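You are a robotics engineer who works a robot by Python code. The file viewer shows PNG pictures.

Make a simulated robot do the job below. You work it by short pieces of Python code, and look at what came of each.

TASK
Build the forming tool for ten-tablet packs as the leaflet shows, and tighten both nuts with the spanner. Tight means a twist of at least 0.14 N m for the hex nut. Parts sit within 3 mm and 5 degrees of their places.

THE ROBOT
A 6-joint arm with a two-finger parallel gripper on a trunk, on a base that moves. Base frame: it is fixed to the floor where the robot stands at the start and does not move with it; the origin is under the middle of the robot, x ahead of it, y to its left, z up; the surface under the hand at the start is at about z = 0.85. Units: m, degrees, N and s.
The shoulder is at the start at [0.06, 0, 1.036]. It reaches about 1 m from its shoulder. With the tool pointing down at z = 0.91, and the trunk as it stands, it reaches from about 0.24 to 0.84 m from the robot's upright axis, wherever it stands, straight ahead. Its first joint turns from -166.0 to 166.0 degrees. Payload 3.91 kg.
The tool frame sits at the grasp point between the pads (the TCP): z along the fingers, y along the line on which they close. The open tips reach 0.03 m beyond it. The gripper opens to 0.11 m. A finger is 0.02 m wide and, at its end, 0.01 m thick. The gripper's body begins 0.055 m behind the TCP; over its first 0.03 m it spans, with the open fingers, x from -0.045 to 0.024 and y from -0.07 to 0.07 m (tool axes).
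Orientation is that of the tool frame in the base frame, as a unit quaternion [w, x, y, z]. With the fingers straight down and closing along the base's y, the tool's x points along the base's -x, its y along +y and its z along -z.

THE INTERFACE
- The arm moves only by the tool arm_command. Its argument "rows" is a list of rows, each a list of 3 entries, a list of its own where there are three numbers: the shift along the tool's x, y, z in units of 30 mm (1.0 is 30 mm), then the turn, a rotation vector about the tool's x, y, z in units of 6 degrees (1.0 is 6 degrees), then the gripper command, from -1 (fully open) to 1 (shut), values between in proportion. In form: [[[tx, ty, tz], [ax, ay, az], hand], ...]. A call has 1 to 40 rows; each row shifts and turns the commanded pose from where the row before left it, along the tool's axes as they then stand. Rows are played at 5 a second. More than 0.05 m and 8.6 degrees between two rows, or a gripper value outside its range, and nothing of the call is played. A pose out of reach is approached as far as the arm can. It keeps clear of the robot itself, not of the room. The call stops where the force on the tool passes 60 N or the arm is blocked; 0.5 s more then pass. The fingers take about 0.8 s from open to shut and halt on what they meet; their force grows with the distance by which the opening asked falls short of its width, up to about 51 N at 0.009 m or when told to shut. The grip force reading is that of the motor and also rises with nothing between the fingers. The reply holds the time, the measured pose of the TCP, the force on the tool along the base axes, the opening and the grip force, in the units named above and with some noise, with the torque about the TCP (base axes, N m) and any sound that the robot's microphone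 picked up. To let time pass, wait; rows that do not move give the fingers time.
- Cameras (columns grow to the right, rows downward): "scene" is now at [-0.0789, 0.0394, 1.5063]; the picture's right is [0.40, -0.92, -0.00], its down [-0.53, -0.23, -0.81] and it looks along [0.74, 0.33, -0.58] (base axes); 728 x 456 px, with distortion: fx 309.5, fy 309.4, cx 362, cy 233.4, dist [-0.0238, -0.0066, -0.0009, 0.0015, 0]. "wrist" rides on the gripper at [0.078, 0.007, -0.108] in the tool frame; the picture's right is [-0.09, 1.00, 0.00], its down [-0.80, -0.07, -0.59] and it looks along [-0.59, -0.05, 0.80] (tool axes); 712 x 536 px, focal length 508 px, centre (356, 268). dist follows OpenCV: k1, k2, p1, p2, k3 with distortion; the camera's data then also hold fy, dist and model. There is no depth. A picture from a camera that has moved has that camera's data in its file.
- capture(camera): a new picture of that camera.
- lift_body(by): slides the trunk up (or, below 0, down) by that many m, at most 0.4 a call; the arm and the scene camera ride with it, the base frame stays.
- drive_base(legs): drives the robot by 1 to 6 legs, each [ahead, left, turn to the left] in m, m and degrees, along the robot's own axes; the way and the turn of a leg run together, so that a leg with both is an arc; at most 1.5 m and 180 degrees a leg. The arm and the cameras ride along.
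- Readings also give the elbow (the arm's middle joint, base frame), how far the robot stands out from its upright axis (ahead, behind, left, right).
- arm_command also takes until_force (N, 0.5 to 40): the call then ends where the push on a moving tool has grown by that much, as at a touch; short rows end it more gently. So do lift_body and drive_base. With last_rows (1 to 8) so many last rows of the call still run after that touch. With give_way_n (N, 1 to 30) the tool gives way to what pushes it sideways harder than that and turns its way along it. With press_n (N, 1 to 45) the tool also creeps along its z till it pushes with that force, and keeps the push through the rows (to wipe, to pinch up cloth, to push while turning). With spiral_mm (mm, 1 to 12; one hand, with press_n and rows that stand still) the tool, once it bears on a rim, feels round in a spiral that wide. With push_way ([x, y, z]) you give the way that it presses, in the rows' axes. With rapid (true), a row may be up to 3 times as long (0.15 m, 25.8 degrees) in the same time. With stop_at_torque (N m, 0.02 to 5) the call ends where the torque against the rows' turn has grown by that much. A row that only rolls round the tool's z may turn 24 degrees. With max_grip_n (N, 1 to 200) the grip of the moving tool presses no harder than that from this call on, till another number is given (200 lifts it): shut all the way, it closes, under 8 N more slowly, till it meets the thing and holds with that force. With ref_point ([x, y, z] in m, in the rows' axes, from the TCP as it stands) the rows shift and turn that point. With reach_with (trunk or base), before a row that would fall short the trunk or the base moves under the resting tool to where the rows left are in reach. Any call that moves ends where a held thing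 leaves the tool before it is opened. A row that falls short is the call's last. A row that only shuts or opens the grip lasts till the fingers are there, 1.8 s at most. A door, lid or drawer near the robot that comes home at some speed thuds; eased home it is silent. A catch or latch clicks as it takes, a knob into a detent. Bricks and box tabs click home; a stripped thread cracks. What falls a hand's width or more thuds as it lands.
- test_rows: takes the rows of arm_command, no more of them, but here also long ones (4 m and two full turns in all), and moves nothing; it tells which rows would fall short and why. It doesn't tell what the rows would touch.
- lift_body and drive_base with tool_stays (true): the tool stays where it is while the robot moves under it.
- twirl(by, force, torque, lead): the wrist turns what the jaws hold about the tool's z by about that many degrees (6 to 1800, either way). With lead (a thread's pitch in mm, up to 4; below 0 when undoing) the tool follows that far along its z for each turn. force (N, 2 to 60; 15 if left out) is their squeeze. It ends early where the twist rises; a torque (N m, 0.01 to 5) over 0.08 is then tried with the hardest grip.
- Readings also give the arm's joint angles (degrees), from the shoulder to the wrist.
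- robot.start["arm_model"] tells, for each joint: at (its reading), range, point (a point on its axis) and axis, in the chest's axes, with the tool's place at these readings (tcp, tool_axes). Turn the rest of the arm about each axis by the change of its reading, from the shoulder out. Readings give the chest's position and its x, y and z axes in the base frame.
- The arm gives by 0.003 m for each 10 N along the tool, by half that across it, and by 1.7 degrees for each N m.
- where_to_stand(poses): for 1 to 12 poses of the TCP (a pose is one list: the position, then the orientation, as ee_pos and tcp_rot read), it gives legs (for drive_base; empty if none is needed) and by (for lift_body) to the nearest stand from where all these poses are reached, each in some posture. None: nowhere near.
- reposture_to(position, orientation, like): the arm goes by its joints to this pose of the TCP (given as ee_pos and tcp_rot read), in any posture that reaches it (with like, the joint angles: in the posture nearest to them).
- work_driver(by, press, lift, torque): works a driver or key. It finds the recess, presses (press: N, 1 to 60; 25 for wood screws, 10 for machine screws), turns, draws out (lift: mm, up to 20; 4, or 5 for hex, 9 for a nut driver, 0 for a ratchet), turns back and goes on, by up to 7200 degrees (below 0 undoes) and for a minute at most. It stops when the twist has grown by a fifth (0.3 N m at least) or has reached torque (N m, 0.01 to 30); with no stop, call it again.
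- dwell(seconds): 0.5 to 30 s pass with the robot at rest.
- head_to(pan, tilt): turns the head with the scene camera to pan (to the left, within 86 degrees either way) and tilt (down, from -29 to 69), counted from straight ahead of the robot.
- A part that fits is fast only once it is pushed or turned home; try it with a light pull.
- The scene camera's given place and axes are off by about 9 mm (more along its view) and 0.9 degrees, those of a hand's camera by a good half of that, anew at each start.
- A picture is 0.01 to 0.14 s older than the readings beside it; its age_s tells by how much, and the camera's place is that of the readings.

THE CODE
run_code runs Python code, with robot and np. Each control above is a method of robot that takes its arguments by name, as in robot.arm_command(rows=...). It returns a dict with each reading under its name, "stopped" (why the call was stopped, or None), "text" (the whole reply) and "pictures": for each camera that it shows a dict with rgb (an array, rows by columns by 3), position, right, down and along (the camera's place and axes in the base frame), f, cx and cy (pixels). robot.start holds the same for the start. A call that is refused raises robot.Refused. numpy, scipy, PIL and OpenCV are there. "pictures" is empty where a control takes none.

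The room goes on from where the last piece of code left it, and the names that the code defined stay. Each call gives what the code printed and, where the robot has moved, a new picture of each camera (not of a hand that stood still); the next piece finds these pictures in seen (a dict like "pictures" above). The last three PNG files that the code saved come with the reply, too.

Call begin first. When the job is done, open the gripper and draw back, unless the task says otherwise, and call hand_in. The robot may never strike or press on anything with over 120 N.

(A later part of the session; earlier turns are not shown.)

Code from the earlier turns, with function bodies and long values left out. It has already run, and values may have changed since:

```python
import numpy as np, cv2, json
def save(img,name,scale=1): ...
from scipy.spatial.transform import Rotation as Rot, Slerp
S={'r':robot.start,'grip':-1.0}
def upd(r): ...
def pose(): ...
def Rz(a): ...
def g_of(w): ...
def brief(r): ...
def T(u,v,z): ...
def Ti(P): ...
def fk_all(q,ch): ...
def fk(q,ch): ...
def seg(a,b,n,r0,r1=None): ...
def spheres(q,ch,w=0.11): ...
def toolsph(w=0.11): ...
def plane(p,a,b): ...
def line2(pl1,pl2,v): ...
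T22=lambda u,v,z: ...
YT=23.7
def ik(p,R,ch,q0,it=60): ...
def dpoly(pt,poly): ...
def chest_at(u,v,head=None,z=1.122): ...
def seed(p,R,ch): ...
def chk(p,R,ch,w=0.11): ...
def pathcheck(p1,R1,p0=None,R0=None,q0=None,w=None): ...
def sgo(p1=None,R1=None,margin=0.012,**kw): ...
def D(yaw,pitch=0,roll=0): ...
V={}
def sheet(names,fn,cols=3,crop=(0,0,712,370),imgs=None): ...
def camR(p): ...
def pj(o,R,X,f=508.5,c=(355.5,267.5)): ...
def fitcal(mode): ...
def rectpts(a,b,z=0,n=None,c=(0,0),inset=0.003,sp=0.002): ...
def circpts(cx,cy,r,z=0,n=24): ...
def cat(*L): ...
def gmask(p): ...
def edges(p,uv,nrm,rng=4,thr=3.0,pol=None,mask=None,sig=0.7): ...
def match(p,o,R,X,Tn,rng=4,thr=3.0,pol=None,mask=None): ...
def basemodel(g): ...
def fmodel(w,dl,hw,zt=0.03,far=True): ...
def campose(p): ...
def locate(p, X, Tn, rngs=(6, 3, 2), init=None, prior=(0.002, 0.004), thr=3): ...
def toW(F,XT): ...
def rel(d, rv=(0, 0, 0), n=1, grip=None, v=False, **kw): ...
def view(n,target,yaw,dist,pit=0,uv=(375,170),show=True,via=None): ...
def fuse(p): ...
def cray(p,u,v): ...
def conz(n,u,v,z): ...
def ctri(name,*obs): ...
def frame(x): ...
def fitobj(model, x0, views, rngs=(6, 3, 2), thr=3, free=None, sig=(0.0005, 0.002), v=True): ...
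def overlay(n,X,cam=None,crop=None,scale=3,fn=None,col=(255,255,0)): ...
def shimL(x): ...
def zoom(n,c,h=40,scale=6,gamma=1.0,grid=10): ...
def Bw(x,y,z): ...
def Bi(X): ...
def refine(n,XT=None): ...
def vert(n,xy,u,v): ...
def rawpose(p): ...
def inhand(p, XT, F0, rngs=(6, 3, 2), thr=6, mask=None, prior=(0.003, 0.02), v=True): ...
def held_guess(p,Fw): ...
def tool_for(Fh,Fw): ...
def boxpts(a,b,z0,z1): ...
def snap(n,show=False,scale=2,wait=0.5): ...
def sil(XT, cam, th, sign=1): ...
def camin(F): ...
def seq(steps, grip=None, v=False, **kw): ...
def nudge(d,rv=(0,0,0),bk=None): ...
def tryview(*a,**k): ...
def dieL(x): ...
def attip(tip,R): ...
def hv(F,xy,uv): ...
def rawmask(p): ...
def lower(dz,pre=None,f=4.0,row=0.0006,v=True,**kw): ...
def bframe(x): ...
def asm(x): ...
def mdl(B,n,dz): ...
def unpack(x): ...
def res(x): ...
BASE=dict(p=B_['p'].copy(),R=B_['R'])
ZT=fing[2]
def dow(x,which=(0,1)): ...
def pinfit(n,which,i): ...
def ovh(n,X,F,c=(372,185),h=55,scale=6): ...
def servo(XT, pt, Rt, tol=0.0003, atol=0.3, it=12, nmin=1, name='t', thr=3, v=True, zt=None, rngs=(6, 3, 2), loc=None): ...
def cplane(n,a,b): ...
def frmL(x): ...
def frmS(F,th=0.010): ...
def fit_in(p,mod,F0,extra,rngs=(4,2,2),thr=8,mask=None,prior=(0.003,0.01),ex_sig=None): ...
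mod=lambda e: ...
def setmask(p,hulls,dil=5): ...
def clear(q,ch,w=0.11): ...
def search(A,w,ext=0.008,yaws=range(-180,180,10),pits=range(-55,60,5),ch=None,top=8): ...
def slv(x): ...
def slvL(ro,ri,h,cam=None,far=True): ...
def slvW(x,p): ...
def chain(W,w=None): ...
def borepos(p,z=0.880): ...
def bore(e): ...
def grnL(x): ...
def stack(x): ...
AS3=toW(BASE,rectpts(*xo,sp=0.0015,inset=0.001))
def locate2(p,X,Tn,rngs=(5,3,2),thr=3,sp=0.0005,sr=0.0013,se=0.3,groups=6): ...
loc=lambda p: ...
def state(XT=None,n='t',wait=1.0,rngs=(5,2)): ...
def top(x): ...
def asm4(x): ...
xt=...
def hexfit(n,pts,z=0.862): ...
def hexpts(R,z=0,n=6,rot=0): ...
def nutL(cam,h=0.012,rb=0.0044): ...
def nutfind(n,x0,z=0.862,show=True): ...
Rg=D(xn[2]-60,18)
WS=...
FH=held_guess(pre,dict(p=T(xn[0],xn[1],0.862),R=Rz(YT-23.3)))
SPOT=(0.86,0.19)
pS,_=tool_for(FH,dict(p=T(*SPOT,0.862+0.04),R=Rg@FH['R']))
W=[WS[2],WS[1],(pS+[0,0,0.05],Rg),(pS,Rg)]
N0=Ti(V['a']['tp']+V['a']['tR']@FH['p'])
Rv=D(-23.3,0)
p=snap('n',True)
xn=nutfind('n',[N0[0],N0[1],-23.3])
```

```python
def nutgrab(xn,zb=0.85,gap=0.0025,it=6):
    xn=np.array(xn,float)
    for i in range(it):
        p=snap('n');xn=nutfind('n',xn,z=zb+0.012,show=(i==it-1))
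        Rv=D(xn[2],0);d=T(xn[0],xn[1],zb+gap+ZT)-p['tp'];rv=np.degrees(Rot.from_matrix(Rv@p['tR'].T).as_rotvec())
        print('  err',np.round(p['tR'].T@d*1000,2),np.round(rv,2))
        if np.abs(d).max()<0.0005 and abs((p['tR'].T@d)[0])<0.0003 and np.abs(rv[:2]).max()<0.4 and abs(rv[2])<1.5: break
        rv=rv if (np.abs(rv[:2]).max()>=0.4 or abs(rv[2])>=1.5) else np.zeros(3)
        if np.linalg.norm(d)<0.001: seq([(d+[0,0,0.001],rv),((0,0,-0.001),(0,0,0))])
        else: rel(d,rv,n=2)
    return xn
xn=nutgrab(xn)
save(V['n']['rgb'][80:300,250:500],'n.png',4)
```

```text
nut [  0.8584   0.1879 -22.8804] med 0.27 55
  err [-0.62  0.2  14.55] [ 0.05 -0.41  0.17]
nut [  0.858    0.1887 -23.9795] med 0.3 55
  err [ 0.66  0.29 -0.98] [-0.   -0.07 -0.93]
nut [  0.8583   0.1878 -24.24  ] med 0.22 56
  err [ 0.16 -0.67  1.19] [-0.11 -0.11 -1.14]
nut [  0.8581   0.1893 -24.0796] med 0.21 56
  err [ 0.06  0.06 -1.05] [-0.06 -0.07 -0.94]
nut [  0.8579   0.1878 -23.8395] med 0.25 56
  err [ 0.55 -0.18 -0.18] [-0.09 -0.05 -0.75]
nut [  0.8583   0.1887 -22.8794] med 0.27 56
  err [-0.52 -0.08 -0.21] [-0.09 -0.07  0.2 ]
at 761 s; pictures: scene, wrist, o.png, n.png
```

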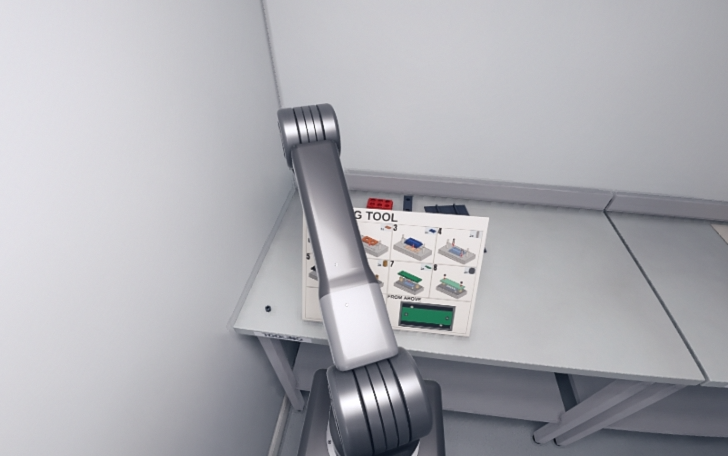

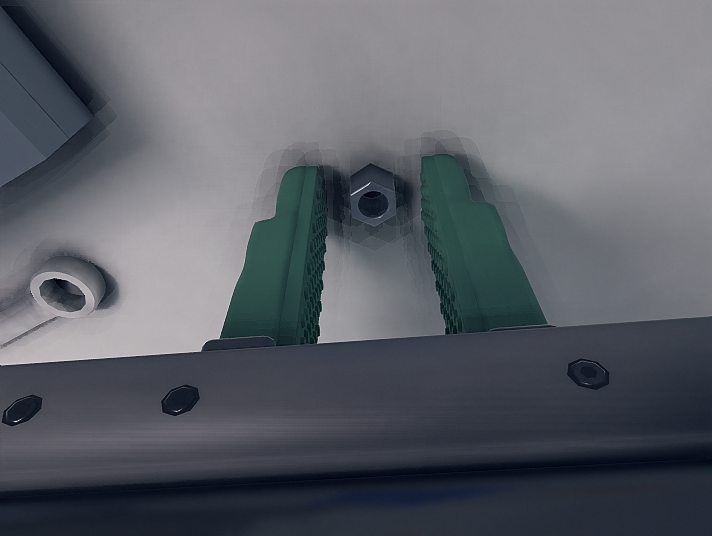

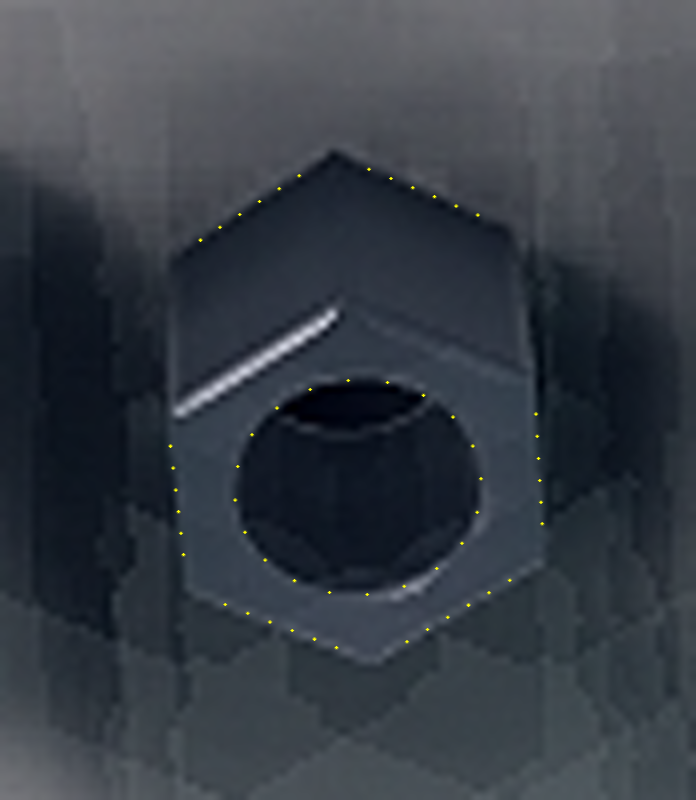

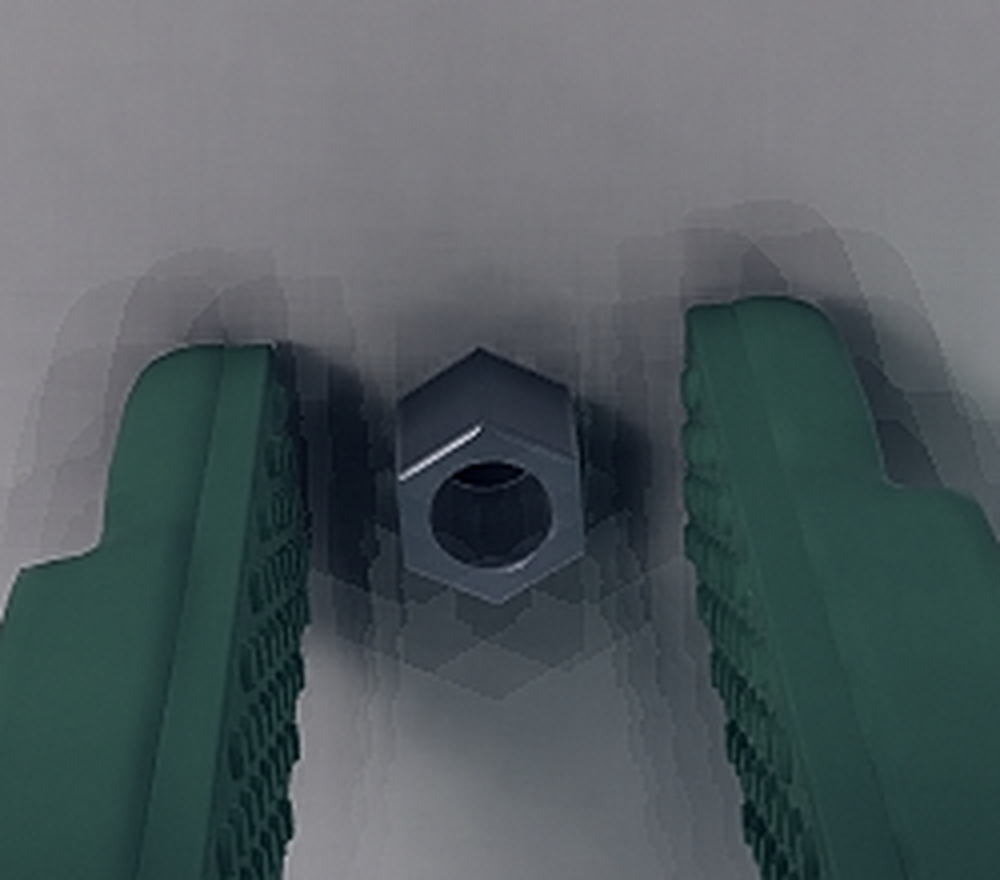

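```python
r=rel([0,0,0],grip=1,max_grip_n=25,v=True)
p=snap('g');Fw=dict(p=T(xn[0],xn[1],0.862),R=Rz(YT+xn[2]));F0=held_guess(p,Fw);print(F0['p']*1000,S['r']['mean force'])
rel([0,0,0.04],n=3,v=True)
p=snap('h')
full=np.ones((536,712),bool)
def nutmodel(F): 
    X,Tn=nutL(camin(F));k=np.abs(X[:,1])<0.0056
    return X[k],Tn[k]
FH=inhand(p,nutmodel(F0),F0,rngs=(4,2,2),mask=full,prior=(0.001,0.01))
save(ovh('h',nutL(camin(FH))[0],FH,c=(372,195),h=45,scale=9),'o.png')
print(FH)
```

```text
t 762.7 pos [0.7112, 0.5178, 0.8824] q [0.001, -0.005, 1.0, -0.001] F [-0.6, -0.7, 0.1] M [-0.01, -0.01, 0.03] open 0.0122 gf 24.7 stop None
[ 0.0725  0.212  21.339 ] [0.52, 0.07, 0.41]
t 764.2 pos [0.7096, 0.5183, 0.9215] q [0.001, -0.005, 1.0, -0.001] F [-0.4, -0.4, -0.5] M [-0.02, -0.01, -0.02] open 0.0122 gf 25.0 stop None
in hand [ 0.51 -0.02 21.49] rot [-0.03 -0.61  0.32] med 0.08 n 34
{'p': array([ 0.0005, -0.    ,  0.0215]), 'R': array([[-1.    , -0.0015,  0.0081],
       [-0.0015,  1.    , -0.0015],
       [-0.0081, -0.0015, -1.    ]])}
at 765 s; pictures: scene, wrist, o.png
```

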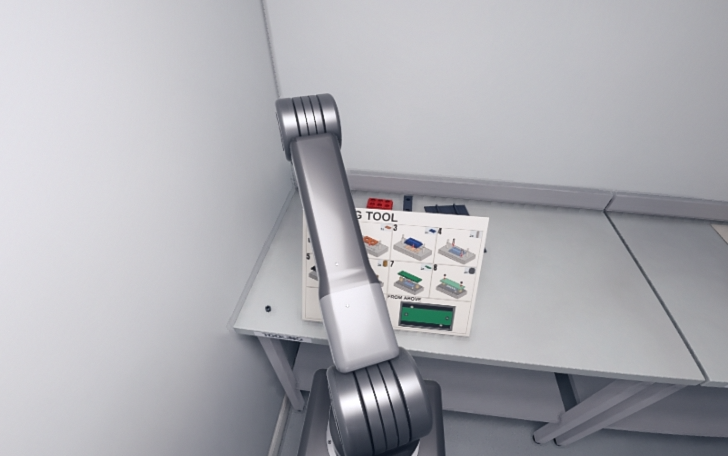

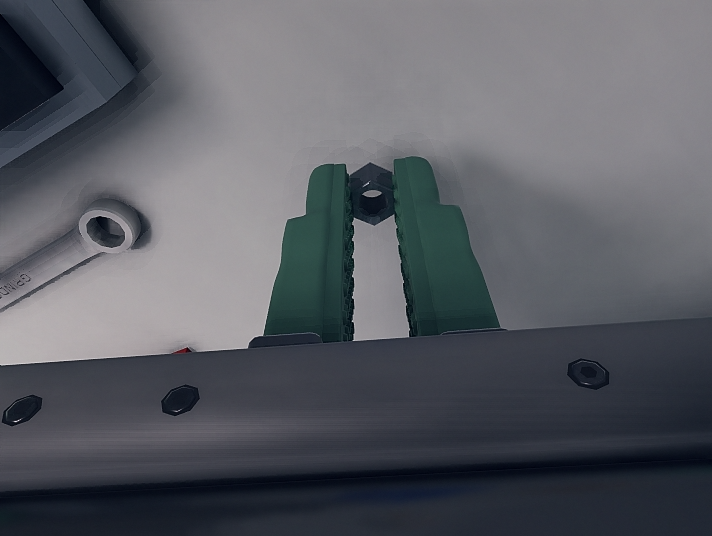

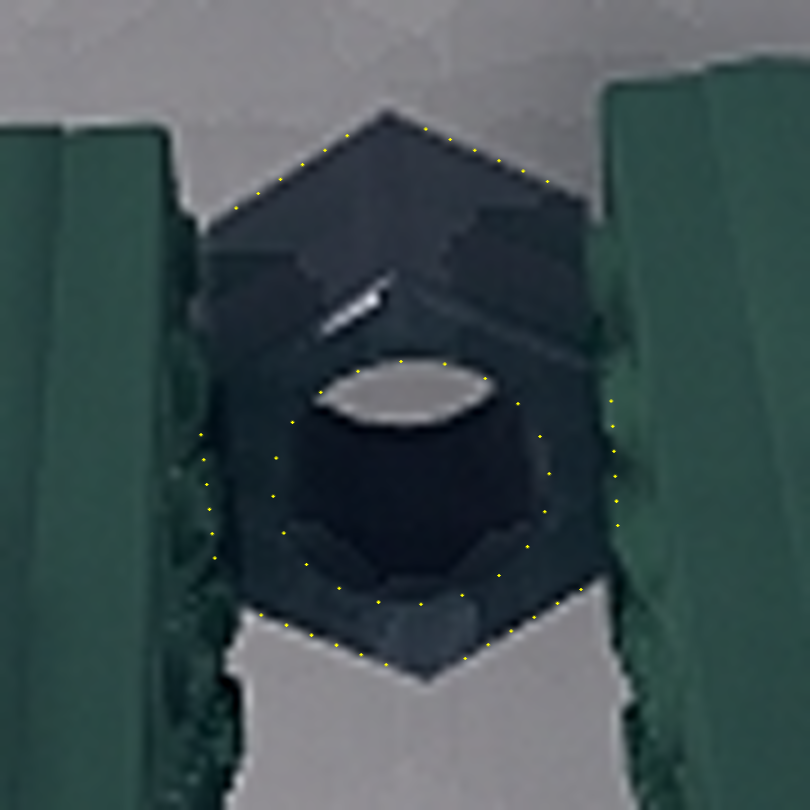

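```python
FH['R']=np.diag([-1.,1,-1])@np.eye(3)
HELD=[(FH['p']+np.array([[0.0076*np.cos(a),0.0076*np.sin(a),z] for a in np.radians(np.arange(0,360,60)) for z in (0,0.012)]))]
HOLE=[]
def over(sy,yaw,h):
    # tool pose with the held nut's underside h above the stud's tip
    return tool_for(FH,dict(p=Bw(0,sy*0.076,0.060+h+0.012),R=Rz(YT+yaw)))
W=[(T(0.85,0.18,1.01),D(-23,0)),(T(0.80,0.06,1.01),D(60,0)),over(-1,120,0.035),over(-1,120,0.010)]
if chain(W):
    for p1,R1 in W: r=sgo(p1,R1,v=False,step=0.025,astep=8)
    brief(r)
p=snap('a',True)
print(len(AS3[0]), xt)
```

```text
[0.85 0.18 1.01] (0.075, 3) (0.056, 4) 0.123 0.0 [-23.  59.   0.  50.   0.  71.  46.]
[0.8  0.06 1.01] (0.103, 5) (0.072, 4) 0.138 0.0 [-14.  50.   0.  68.   0.  62. -45.]
[ 0.748 -0.044  1.008] (0.056, 5) (0.191, 4) 0.17 0.0 [  -4.   44.    0.   80.    0.   56. -115.]
[ 0.748 -0.044  0.983] (0.064, 5) (0.262, 2) 0.227 0.0 [  -4.   46.    0.   81.    0.   53. -115.]
t 771.6 pos [0.7028, 0.2621, 0.9826] q [0.0, 0.95, -0.313, 0.0] F [0.0, -0.3, -0.7] M [-0.04, 0.02, 0.01] open 0.0122 gf 24.6 stop None
404 [-0.0001  0.0004  0.0498  0.0365  0.0281  0.0907]
at 772 s; pictures: scene, wrist, a.png
```

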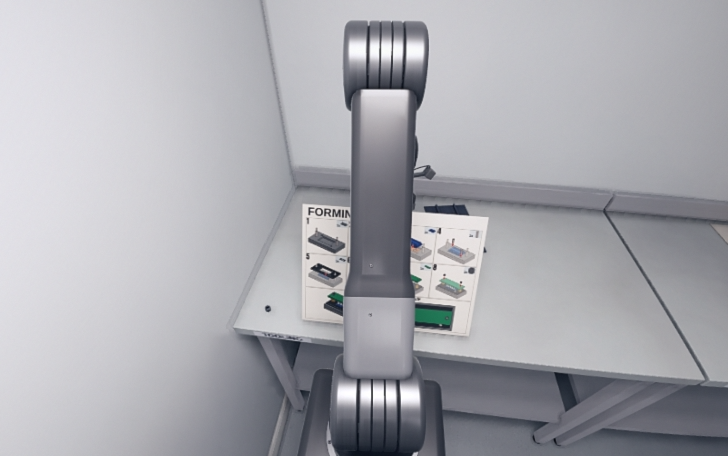

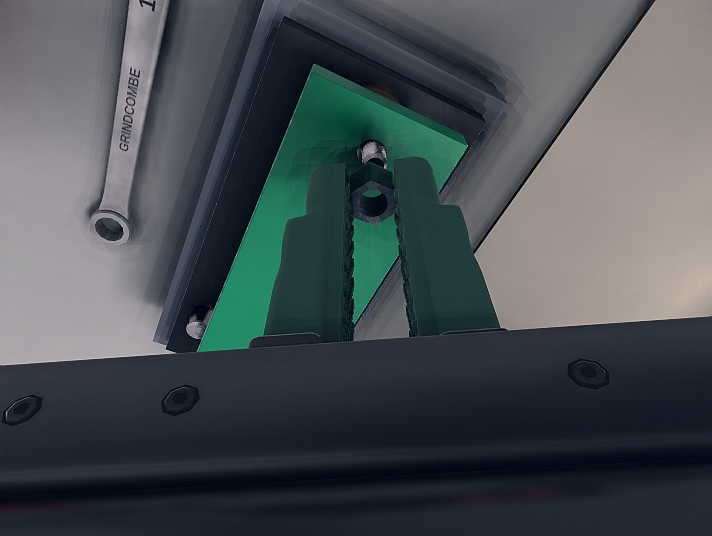

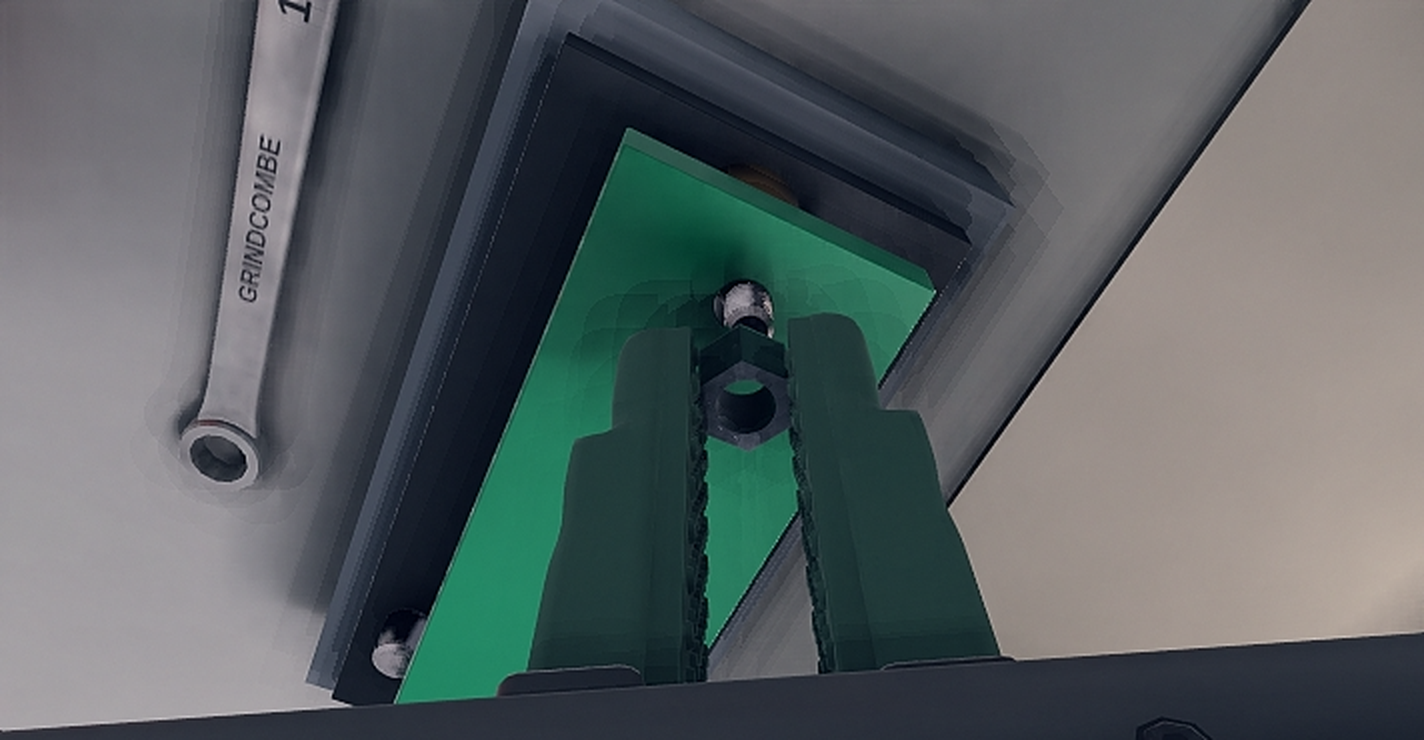

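```python
def cylsil(cx,cy,r,z0,z1,cam,n=6):
    d=cam[:2]-np.array([cx,cy]);L=np.linalg.norm(d);a0=np.arctan2(d[1],d[0]);b=np.arccos(r/L);P_=[]
    for s in (-1,1):
        for z in np.linspace(z0,z1,n): P_.append([cx+r*np.cos(a0+s*b),cy+r*np.sin(a0+s*b),z])
    return np.array(P_),np.tile([0,0,1.],(2*n,1))
def GP(cam,a=0.028,b=0.092,c=(0,0.0004)):
    return sil(rectpts(a,b,0.050,c=c),cam,0.0)
p=V['a'];o,R=campose(p);cam=Bi(o)
XT=toW(BASE,cat(GP(cam),cylsil(0,-0.076,0.004,0.051,0.059,cam),circpts(0,-0.076,0.004,0.060),circpts(0,-0.076,0.0045,0.050)))
overlay('a',np.vstack([XT[0],AS3[0]]),crop=(230,0,530,300),scale=4,fn='o.png')
overlay('a',np.vstack([XT[0]]),crop=(335,120,415,200),scale=12,fn='o2.png')
print(np.round(np.unique(np.round((AS3[0]-BASE['p'])[:,2],4)),4))
```

```text
[0.]
at 772 s; pictures: o.png, o2.png
```

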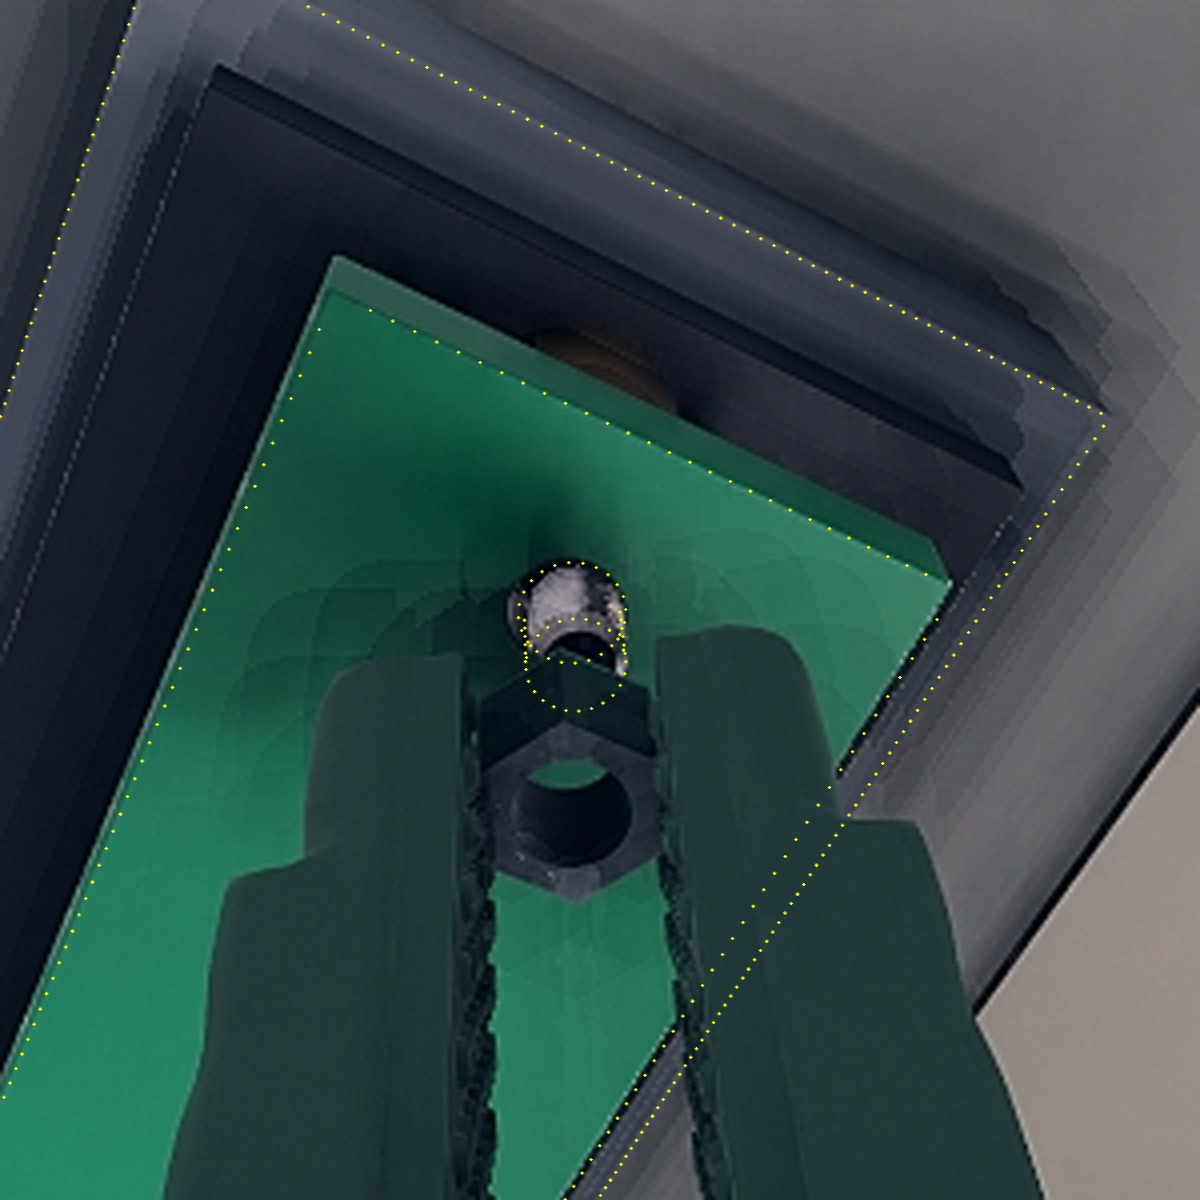

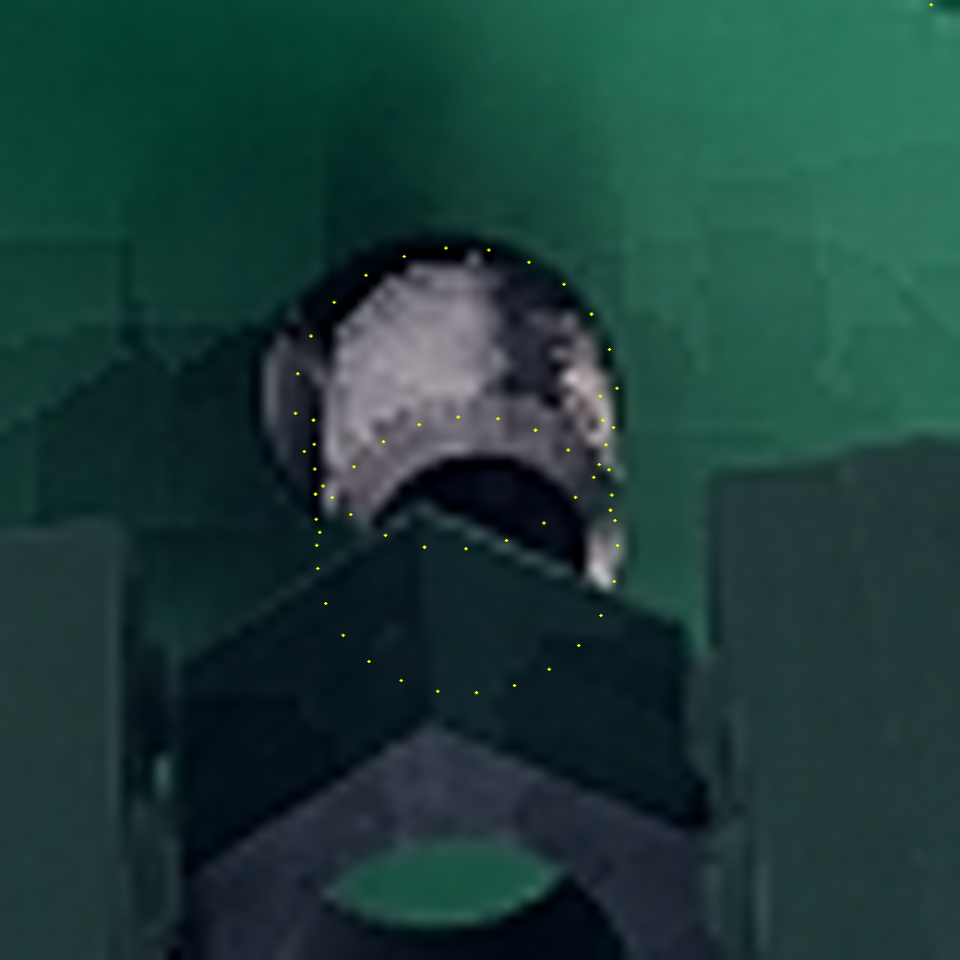

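```python
GM=toW(BASE,rectpts(0.028,0.092,0.050,c=(0,0.0004)))
def GMs(p):
    cam=Bi(campose(p)[0]);return toW(BASE,sil(rectpts(0.028,0.092,0.050,c=(0,0.0004)),cam,0.0))
MM=cat(GM,AS3)
loc2=lambda p:locate2(p,*MM,rngs=(4,2,2))
sgo(*over(-1,150,0.006),v=False)
p=servo(MM,*over(-1,150,0.002),tol=0.0003,atol=0.35,it=8,loc=loc2,zt=0.001)
cam=Bi(campose(p)[0])
XT=toW(BASE,cat(cylsil(0,-0.076,0.004,0.051,0.059,cam),circpts(0,-0.076,0.004,0.050)))
overlay('t',np.vstack([MM[0],XT[0]]),crop=(230,0,530,300),scale=4,fn='o.png')
overlay('t',np.vstack([XT[0]]),crop=(335,135,415,215),scale=12,fn='o2.png')
print(p['ok'],p['q'])
```

```text
err mm [ 1.3   0.68 -4.44] deg [-0.1   0.12 -0.37] med 0.45 n 288
  err mm [ 0.03 -0.2  -0.22] deg [-0.11  0.07  0.09] med 0.18 n 274
True [-4.5, 47.1, 0.0, 81.3, 0.1, 51.4, -144.7]
at 775 s; pictures: scene, wrist, o.png, o2.png
```

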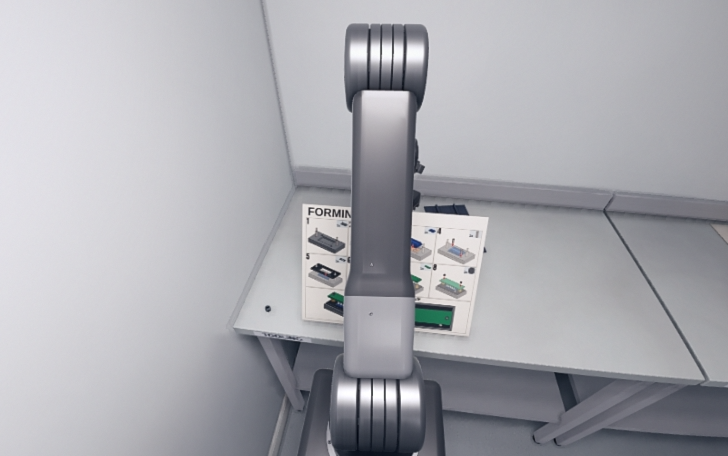

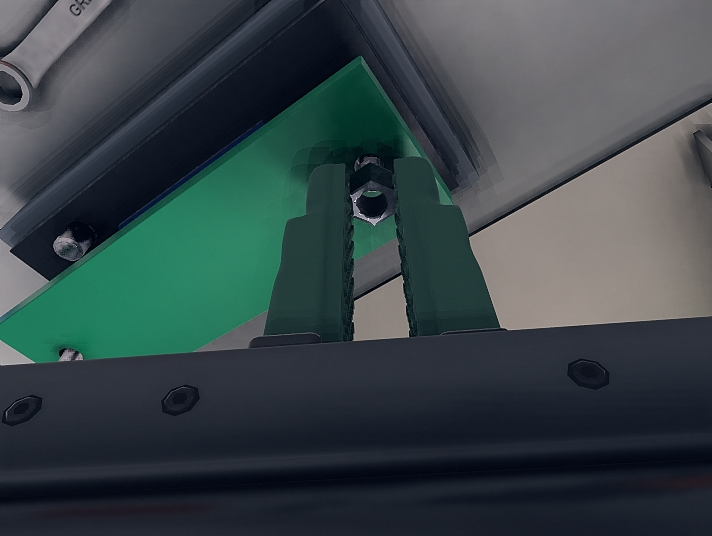

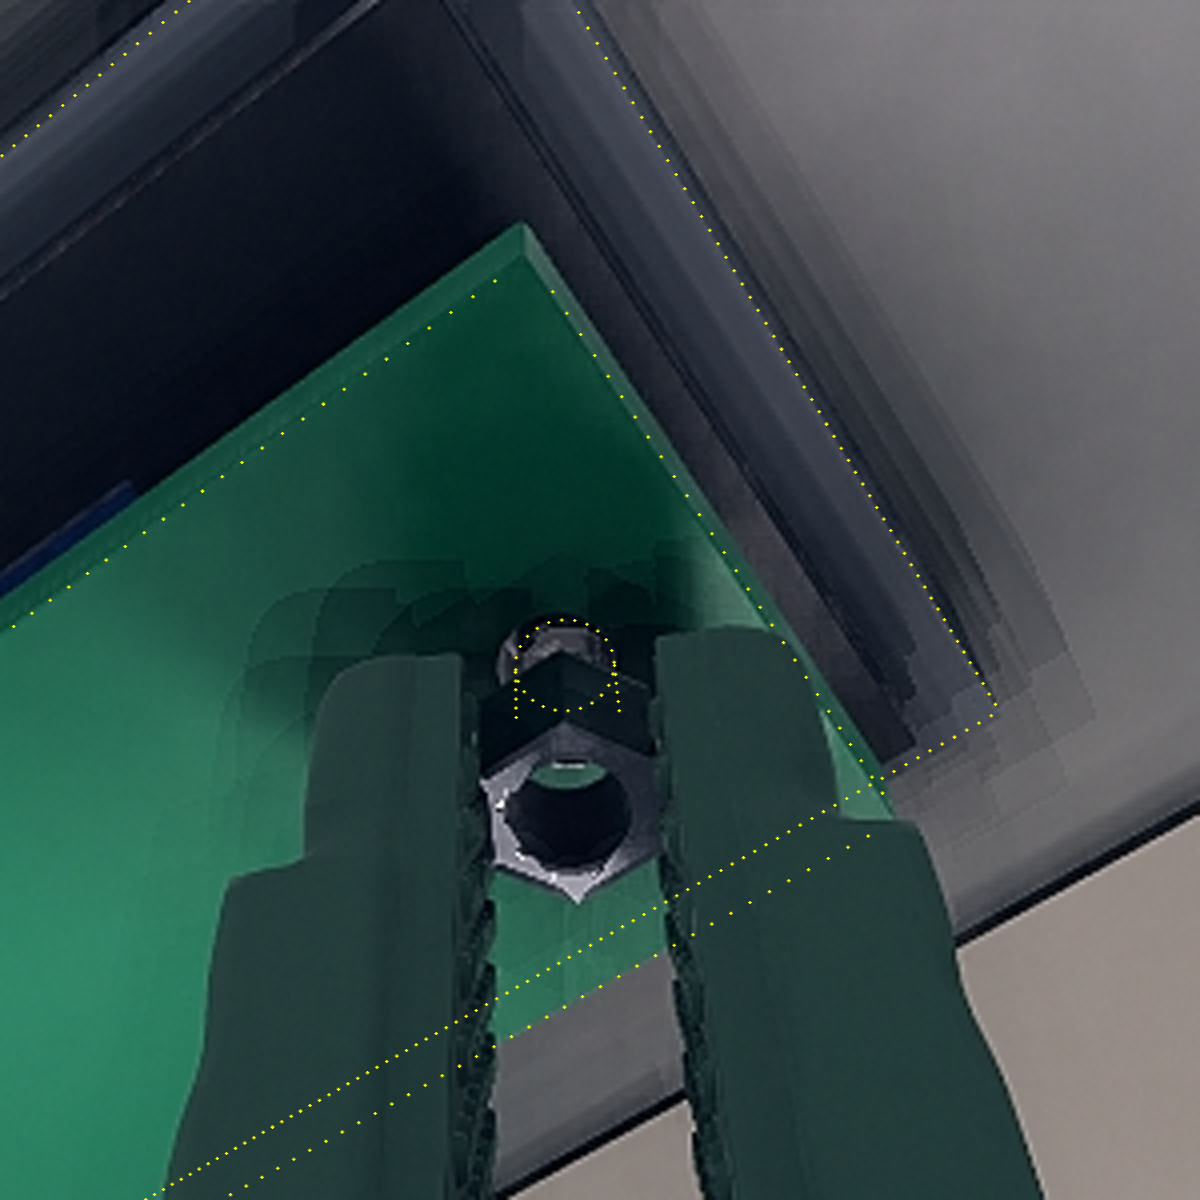

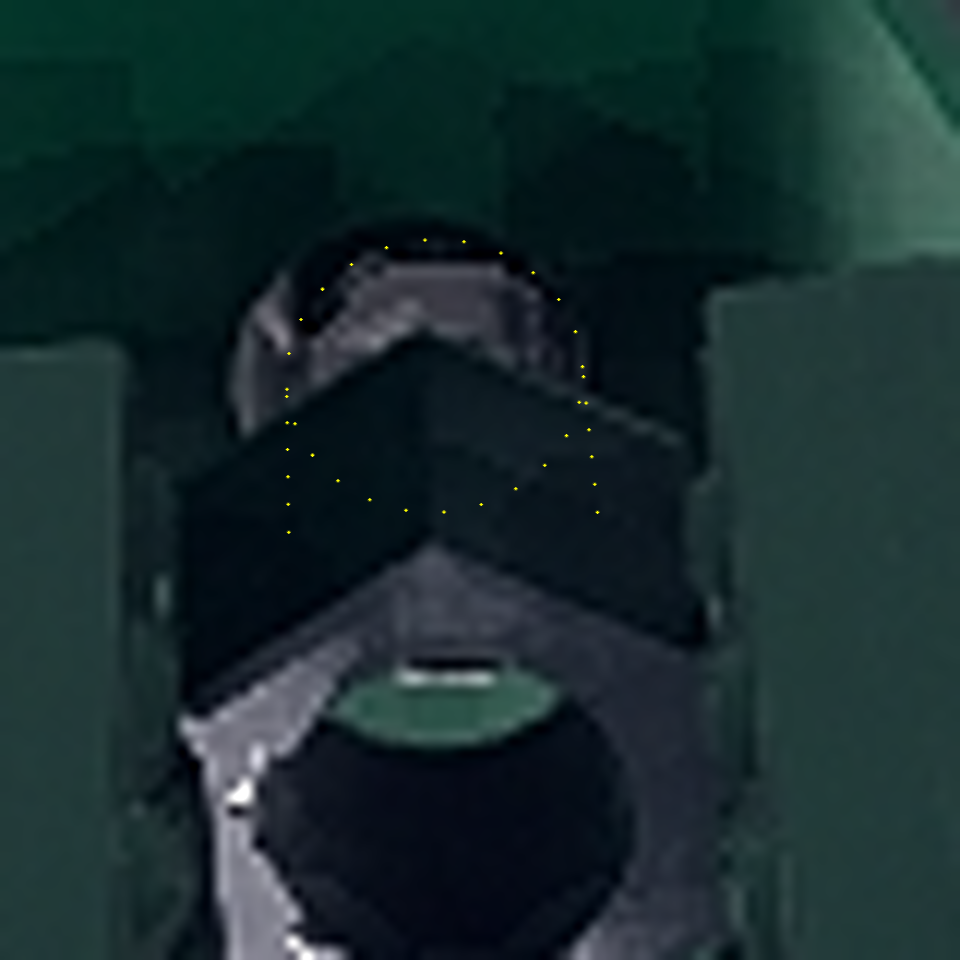

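```python
def nstate(sy,n='t',wait=1.0):
    p=snap(n,wait=wait);c,x,m,k=locate2(p,*MM,rngs=(4,2,2));p['tp'],p['tR']=c[2],c[3]
    e=Bi(p['tp']+p['tR']@(FH['p']+[0,0,0.012]))-[0,sy*0.076,0.060];ax=Bi(p['tp']+p['tR']@np.array([0,0,0.0335]))-[0,sy*0.076,0.060]
    Rr=BASE['R'].T@p['tR']
    print('nut underside mm',np.round(e*1000,2),'tool axis',np.round(ax[:2]*1000,2),'tilt',np.round(np.degrees(Rr[:2,2]),2),'F',np.round(BASE['R'].T@np.array(S['r']['mean force']),1),'M',S['r']['moment'],'j7',p['q'][6],'med',round(m,2),k)
    return e
nstate(-1)
r=lower(0.008,f=2.5,row=0.0005);print(r['text'][-200:] if 'sound' in r['text'] else '')
nstate(-1)
save(zoom('t',(372,185),55,8),'o.png')
```

```text
nut underside mm [0.01 0.26 2.22] tool axis [-0.45  0.49] tilt [0.07 0.11] F [ 0.1  0.1 -0.2] M [-0.03, -0.06, 0.01] j7 -144.7 med 0.19 277
t 779.0 pos [0.7021, 0.2598, 0.9693] q [-0.001, 0.998, -0.056, 0.001] F [0.6, 1.6, -0.8] M [-0.01, -0.03, -0.04] open 0.0122 gf 25.1 stop stopped in row 11: the force on the tool changed by as much as was asked; the commanded pose now lies on the row's line, as far along as the tool got

nut underside mm [ 0.2  -0.25 -3.2 ] tool axis [-0.26 -0.01] tilt [0.24 0.09] F [ 1.1  1.1 -1. ] M [0.03, -0.02, 0.0] j7 -144.8 med 0.22 268
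at 780 s; pictures: scene, wrist, o.png
```

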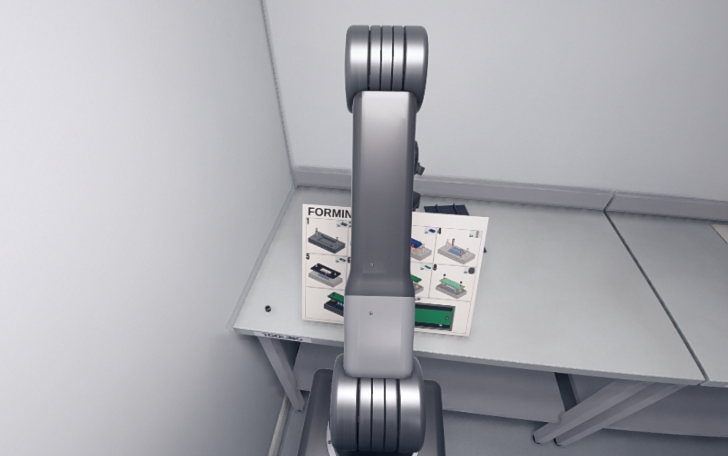

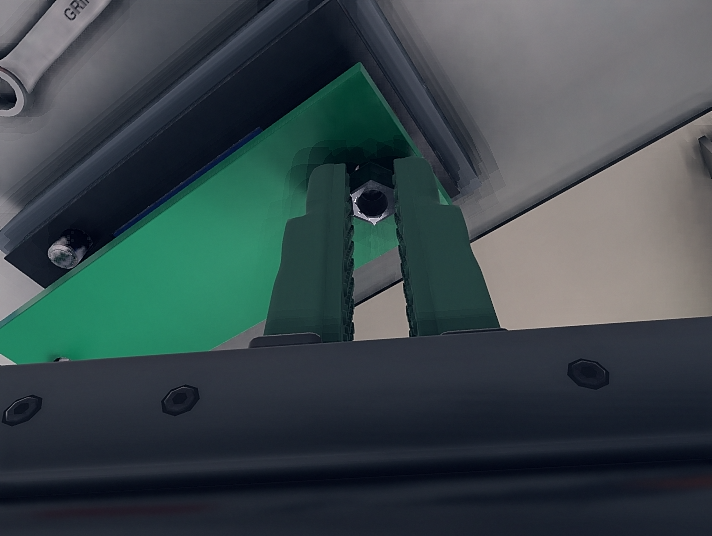

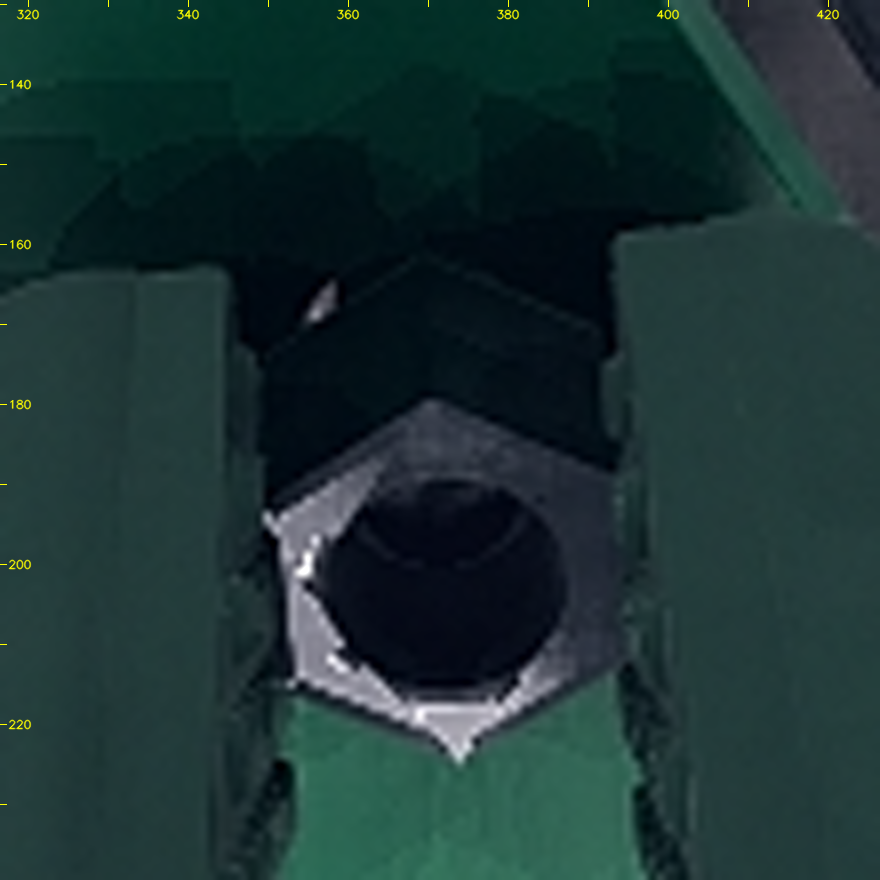

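```python
r=lower(0.003,f=3.5,row=0.0005)
nstate(-1);print(r['text'])
```

```text
t 781.6 pos [0.7021, 0.2598, 0.9693] q [-0.001, 0.998, -0.056, 0.001] F [-0.4, -0.2, -0.1] M [0.01, -0.05, 0.03] open 0.0122 gf 24.2 stop stopped in row 5: the force on the tool changed by as much as was asked; the commanded pose now lies on the row's line, as far along as the tool got
nut underside mm [ 0.19 -0.24 -3.24] tool axis [-0.27 -0.01] tilt [0.22 0.08] F [ 0.2 -0.  -0.8] M [0.03, -0.02, -0.01] j7 -144.7 med 0.24 272
time_s: 781.6
ee_pos: [0.7021, 0.2598, 0.9693]
tcp_rot: [-0.001, 0.998, -0.056, 0.001]
force: [-0.4, -0.2, -0.1]
moment: [0.01, -0.05, 0.03]
opening: 0.0122
gripper_force: 24.2
joint angles: [-4.4, 47.6, 0.0, 81.4, 0.0, 50.8, -144.7]
elbow: [0.4521, 0.1979, 1.4409]
joints allow a turn about the tool's z of: [310.0, -20.0]
trunk travel left (down, up): [-0.529, 0.011]
robot x, y, heading: [0.1489, 0.0325, 24.2]
stands out: [0.687, 0.28, 0.28, 0.28]
chest position: [0.1505, 0.035, 1.1138]
chest axes: [[0.9104, 0.4136, -0.0016], [-0.4136, 0.9104, -0.0001], [0.0014, 0.0007, 1.0]]
head pan, tilt: [4.9, 44.9]
stopped in row 5: the force on the tool changed by as much as was asked; the commanded pose now lies on the row's line, as far along as the tool got
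at 783 s; pictures: scene, wrist
```

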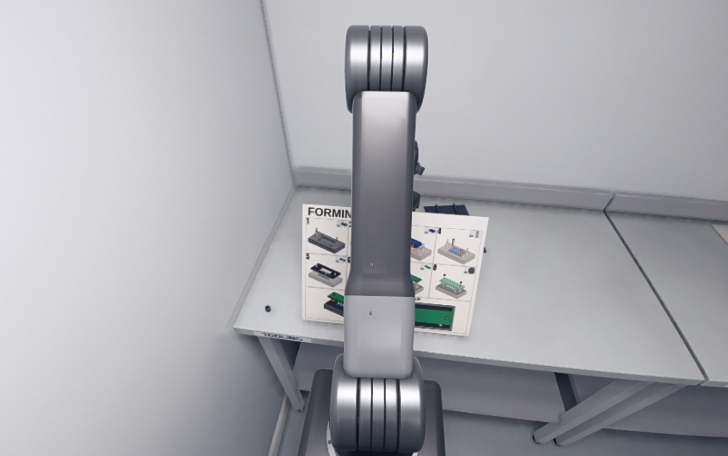

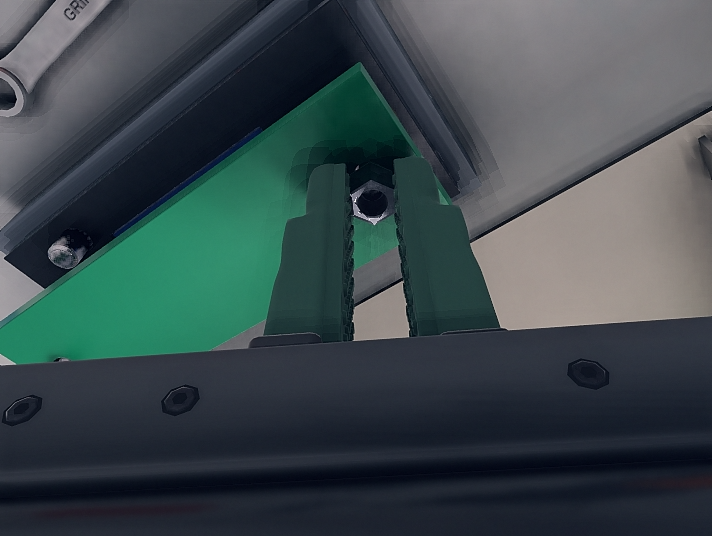

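```python
p0,R0=pose()
ok=chain([(p0,D(y,0)) for y in (90,30,-30,-90,-150)])
def spin(deg,step=6.0,lead=0.0,ref=None,v=True,**kw):
    n=int(np.ceil(abs(deg)/step));rows=[[[0,0,float(lead*deg/360/n/0.03)],[0,0,float(deg/n/6)],float(S['grip'])] for i in range(n)]
    if ref is not None: kw['ref_point']=[float(x) for x in ref]
    r=upd(robot.arm_command(rows=rows,**kw))
    if v: brief(r)
    return r
if ok:
    r=spin(120,ref=[0.0003,0,0.03],press_n=3,stop_at_torque=0.12);print(r['text'].split('head pan')[1])
    nstate(-1)
```

```text
[ 0.747 -0.044  0.969] (0.071, 5) (0.262, 2) 0.208 0.0 [ -4.  48.   0.  81.  -0.  51. -85.]
[ 0.747 -0.044  0.969] (0.039, 5) (0.262, 2) 0.217 0.0 [ -4.  48.   0.  81.  -0.  51. -25.]
[ 0.747 -0.044  0.969] (0.032, 5) (0.262, 2) 0.227 0.0 [-4. 48.  0. 81. -0. 51. 35.]
[ 0.747 -0.044  0.969] (0.05, 5) (0.262, 2) 0.217 0.0 [-4. 48.  0. 81. -0. 51. 95.]
[ 0.747 -0.044  0.969] (0.071, 5) (0.262, 2) 0.194 0.0 [ -4.  48.   0.  81.  -0.  51. 155.]
t 787.0 pos [0.7018, 0.2598, 0.9688] q [-0.001, -0.449, 0.894, -0.001] F [-3.6, -1.7, 3.1] M [-0.05, 0.12, 0.02] open 0.0122 gf 24.6 stop None
, tilt: [4.9, 44.9]
nut underside mm [-1.27  1.02 -4.09] tool axis [-0.84  1.29] tilt [-0.07 -0.  ] F [-2.8 -0.3  2.8] M [-0.02, 0.1, 0.02] j7 -24.4 med 0.3 227
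at 788 s; pictures: scene, wrist
```

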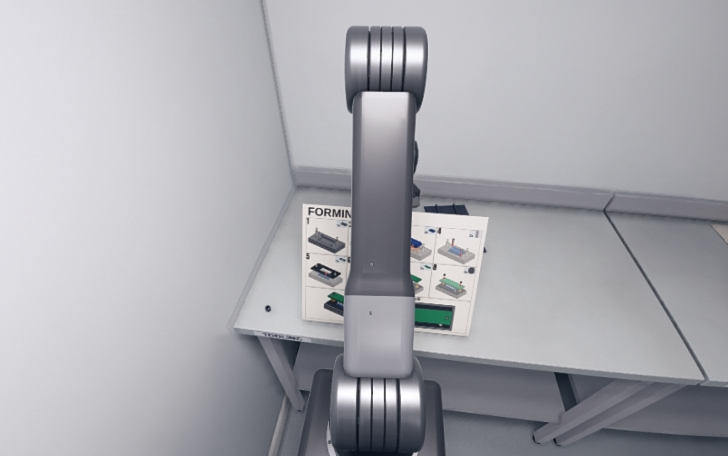

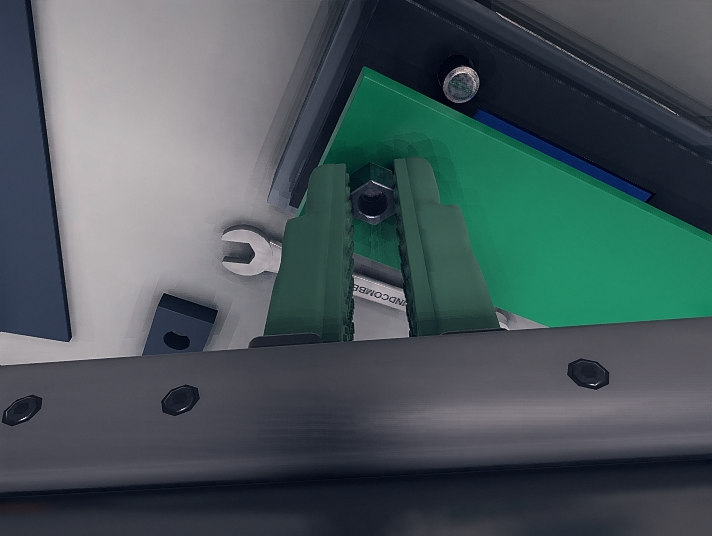

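```python
r=spin(180,ref=[0.0003,0,0.03],press_n=3,stop_at_torque=0.12);print(r['text'].split('head pan')[1])
nstate(-1)
```

```text
t 794.5 pos [0.7031, 0.2608, 0.9687] q [0.002, 0.892, 0.452, 0.001] F [0.6, -0.2, 2.7] M [-0.02, 0.01, 0.02] open 0.0122 gf 25.0 stop None
, tilt: [4.9, 44.9]
nut underside mm [-0.23  0.37 -4.6 ] tool axis [-0.66  0.09] tilt [ 0.13 -0.18] F [0.  0.5 2. ] M [-0.03, 0.01, -0.07] j7 155.2 med 0.18 120
at 795 s; pictures: scene, wrist
```

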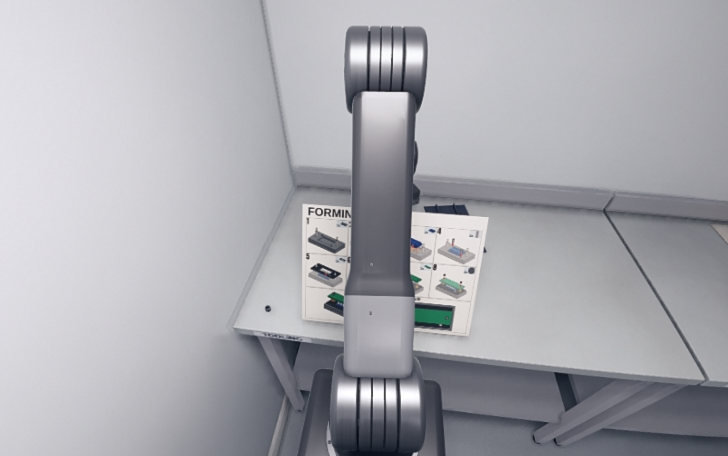

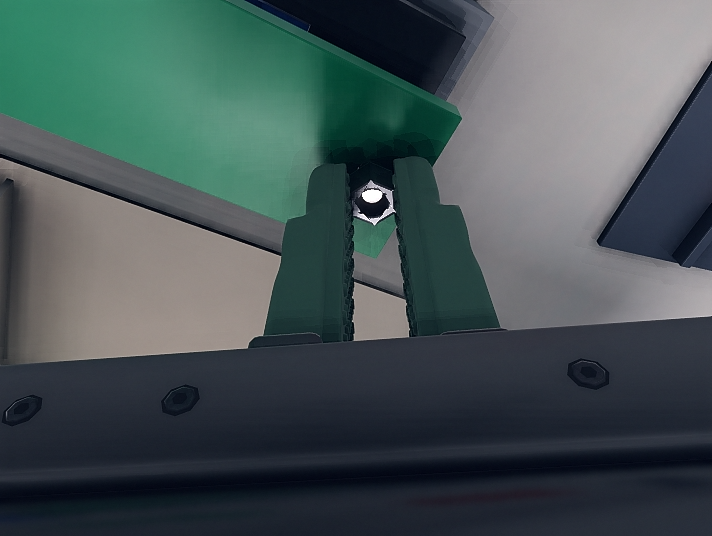

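```python
r=rel([0,0,0.002],n=4,v=True)
nstate(-1)
r=rel([0,0,-0.001],n=2,v=True)
nstate(-1)
```

```text
t 796.4 pos [0.7032, 0.2608, 0.9687] q [0.0, 0.891, 0.453, 0.001] F [0.4, 0.2, -3.8] M [-0.02, -0.03, 0.0] open 0.0122 gf 24.4 stop None
nut underside mm [-0.24  0.34 -4.6 ] tool axis [-0.66  0.06] tilt [ 0.12 -0.14] F [ 0.6  0.3 -4. ] M [0.01, 0.0, 0.0] j7 155.2 med 0.19 120
t 798.1 pos [0.7032, 0.2608, 0.9687] q [0.0, 0.891, 0.453, 0.001] F [0.0, -0.3, -0.7] M [-0.03, 0.0, 0.0] open 0.0122 gf 24.8 stop None
nut underside mm [-0.23  0.35 -4.56] tool axis [-0.65  0.07] tilt [ 0.12 -0.12] F [-0.2  0.3 -1.2] M [0.02, 0.01, 0.01] j7 155.1 med 0.19 120
at 799 s; pictures: scene, wrist
```

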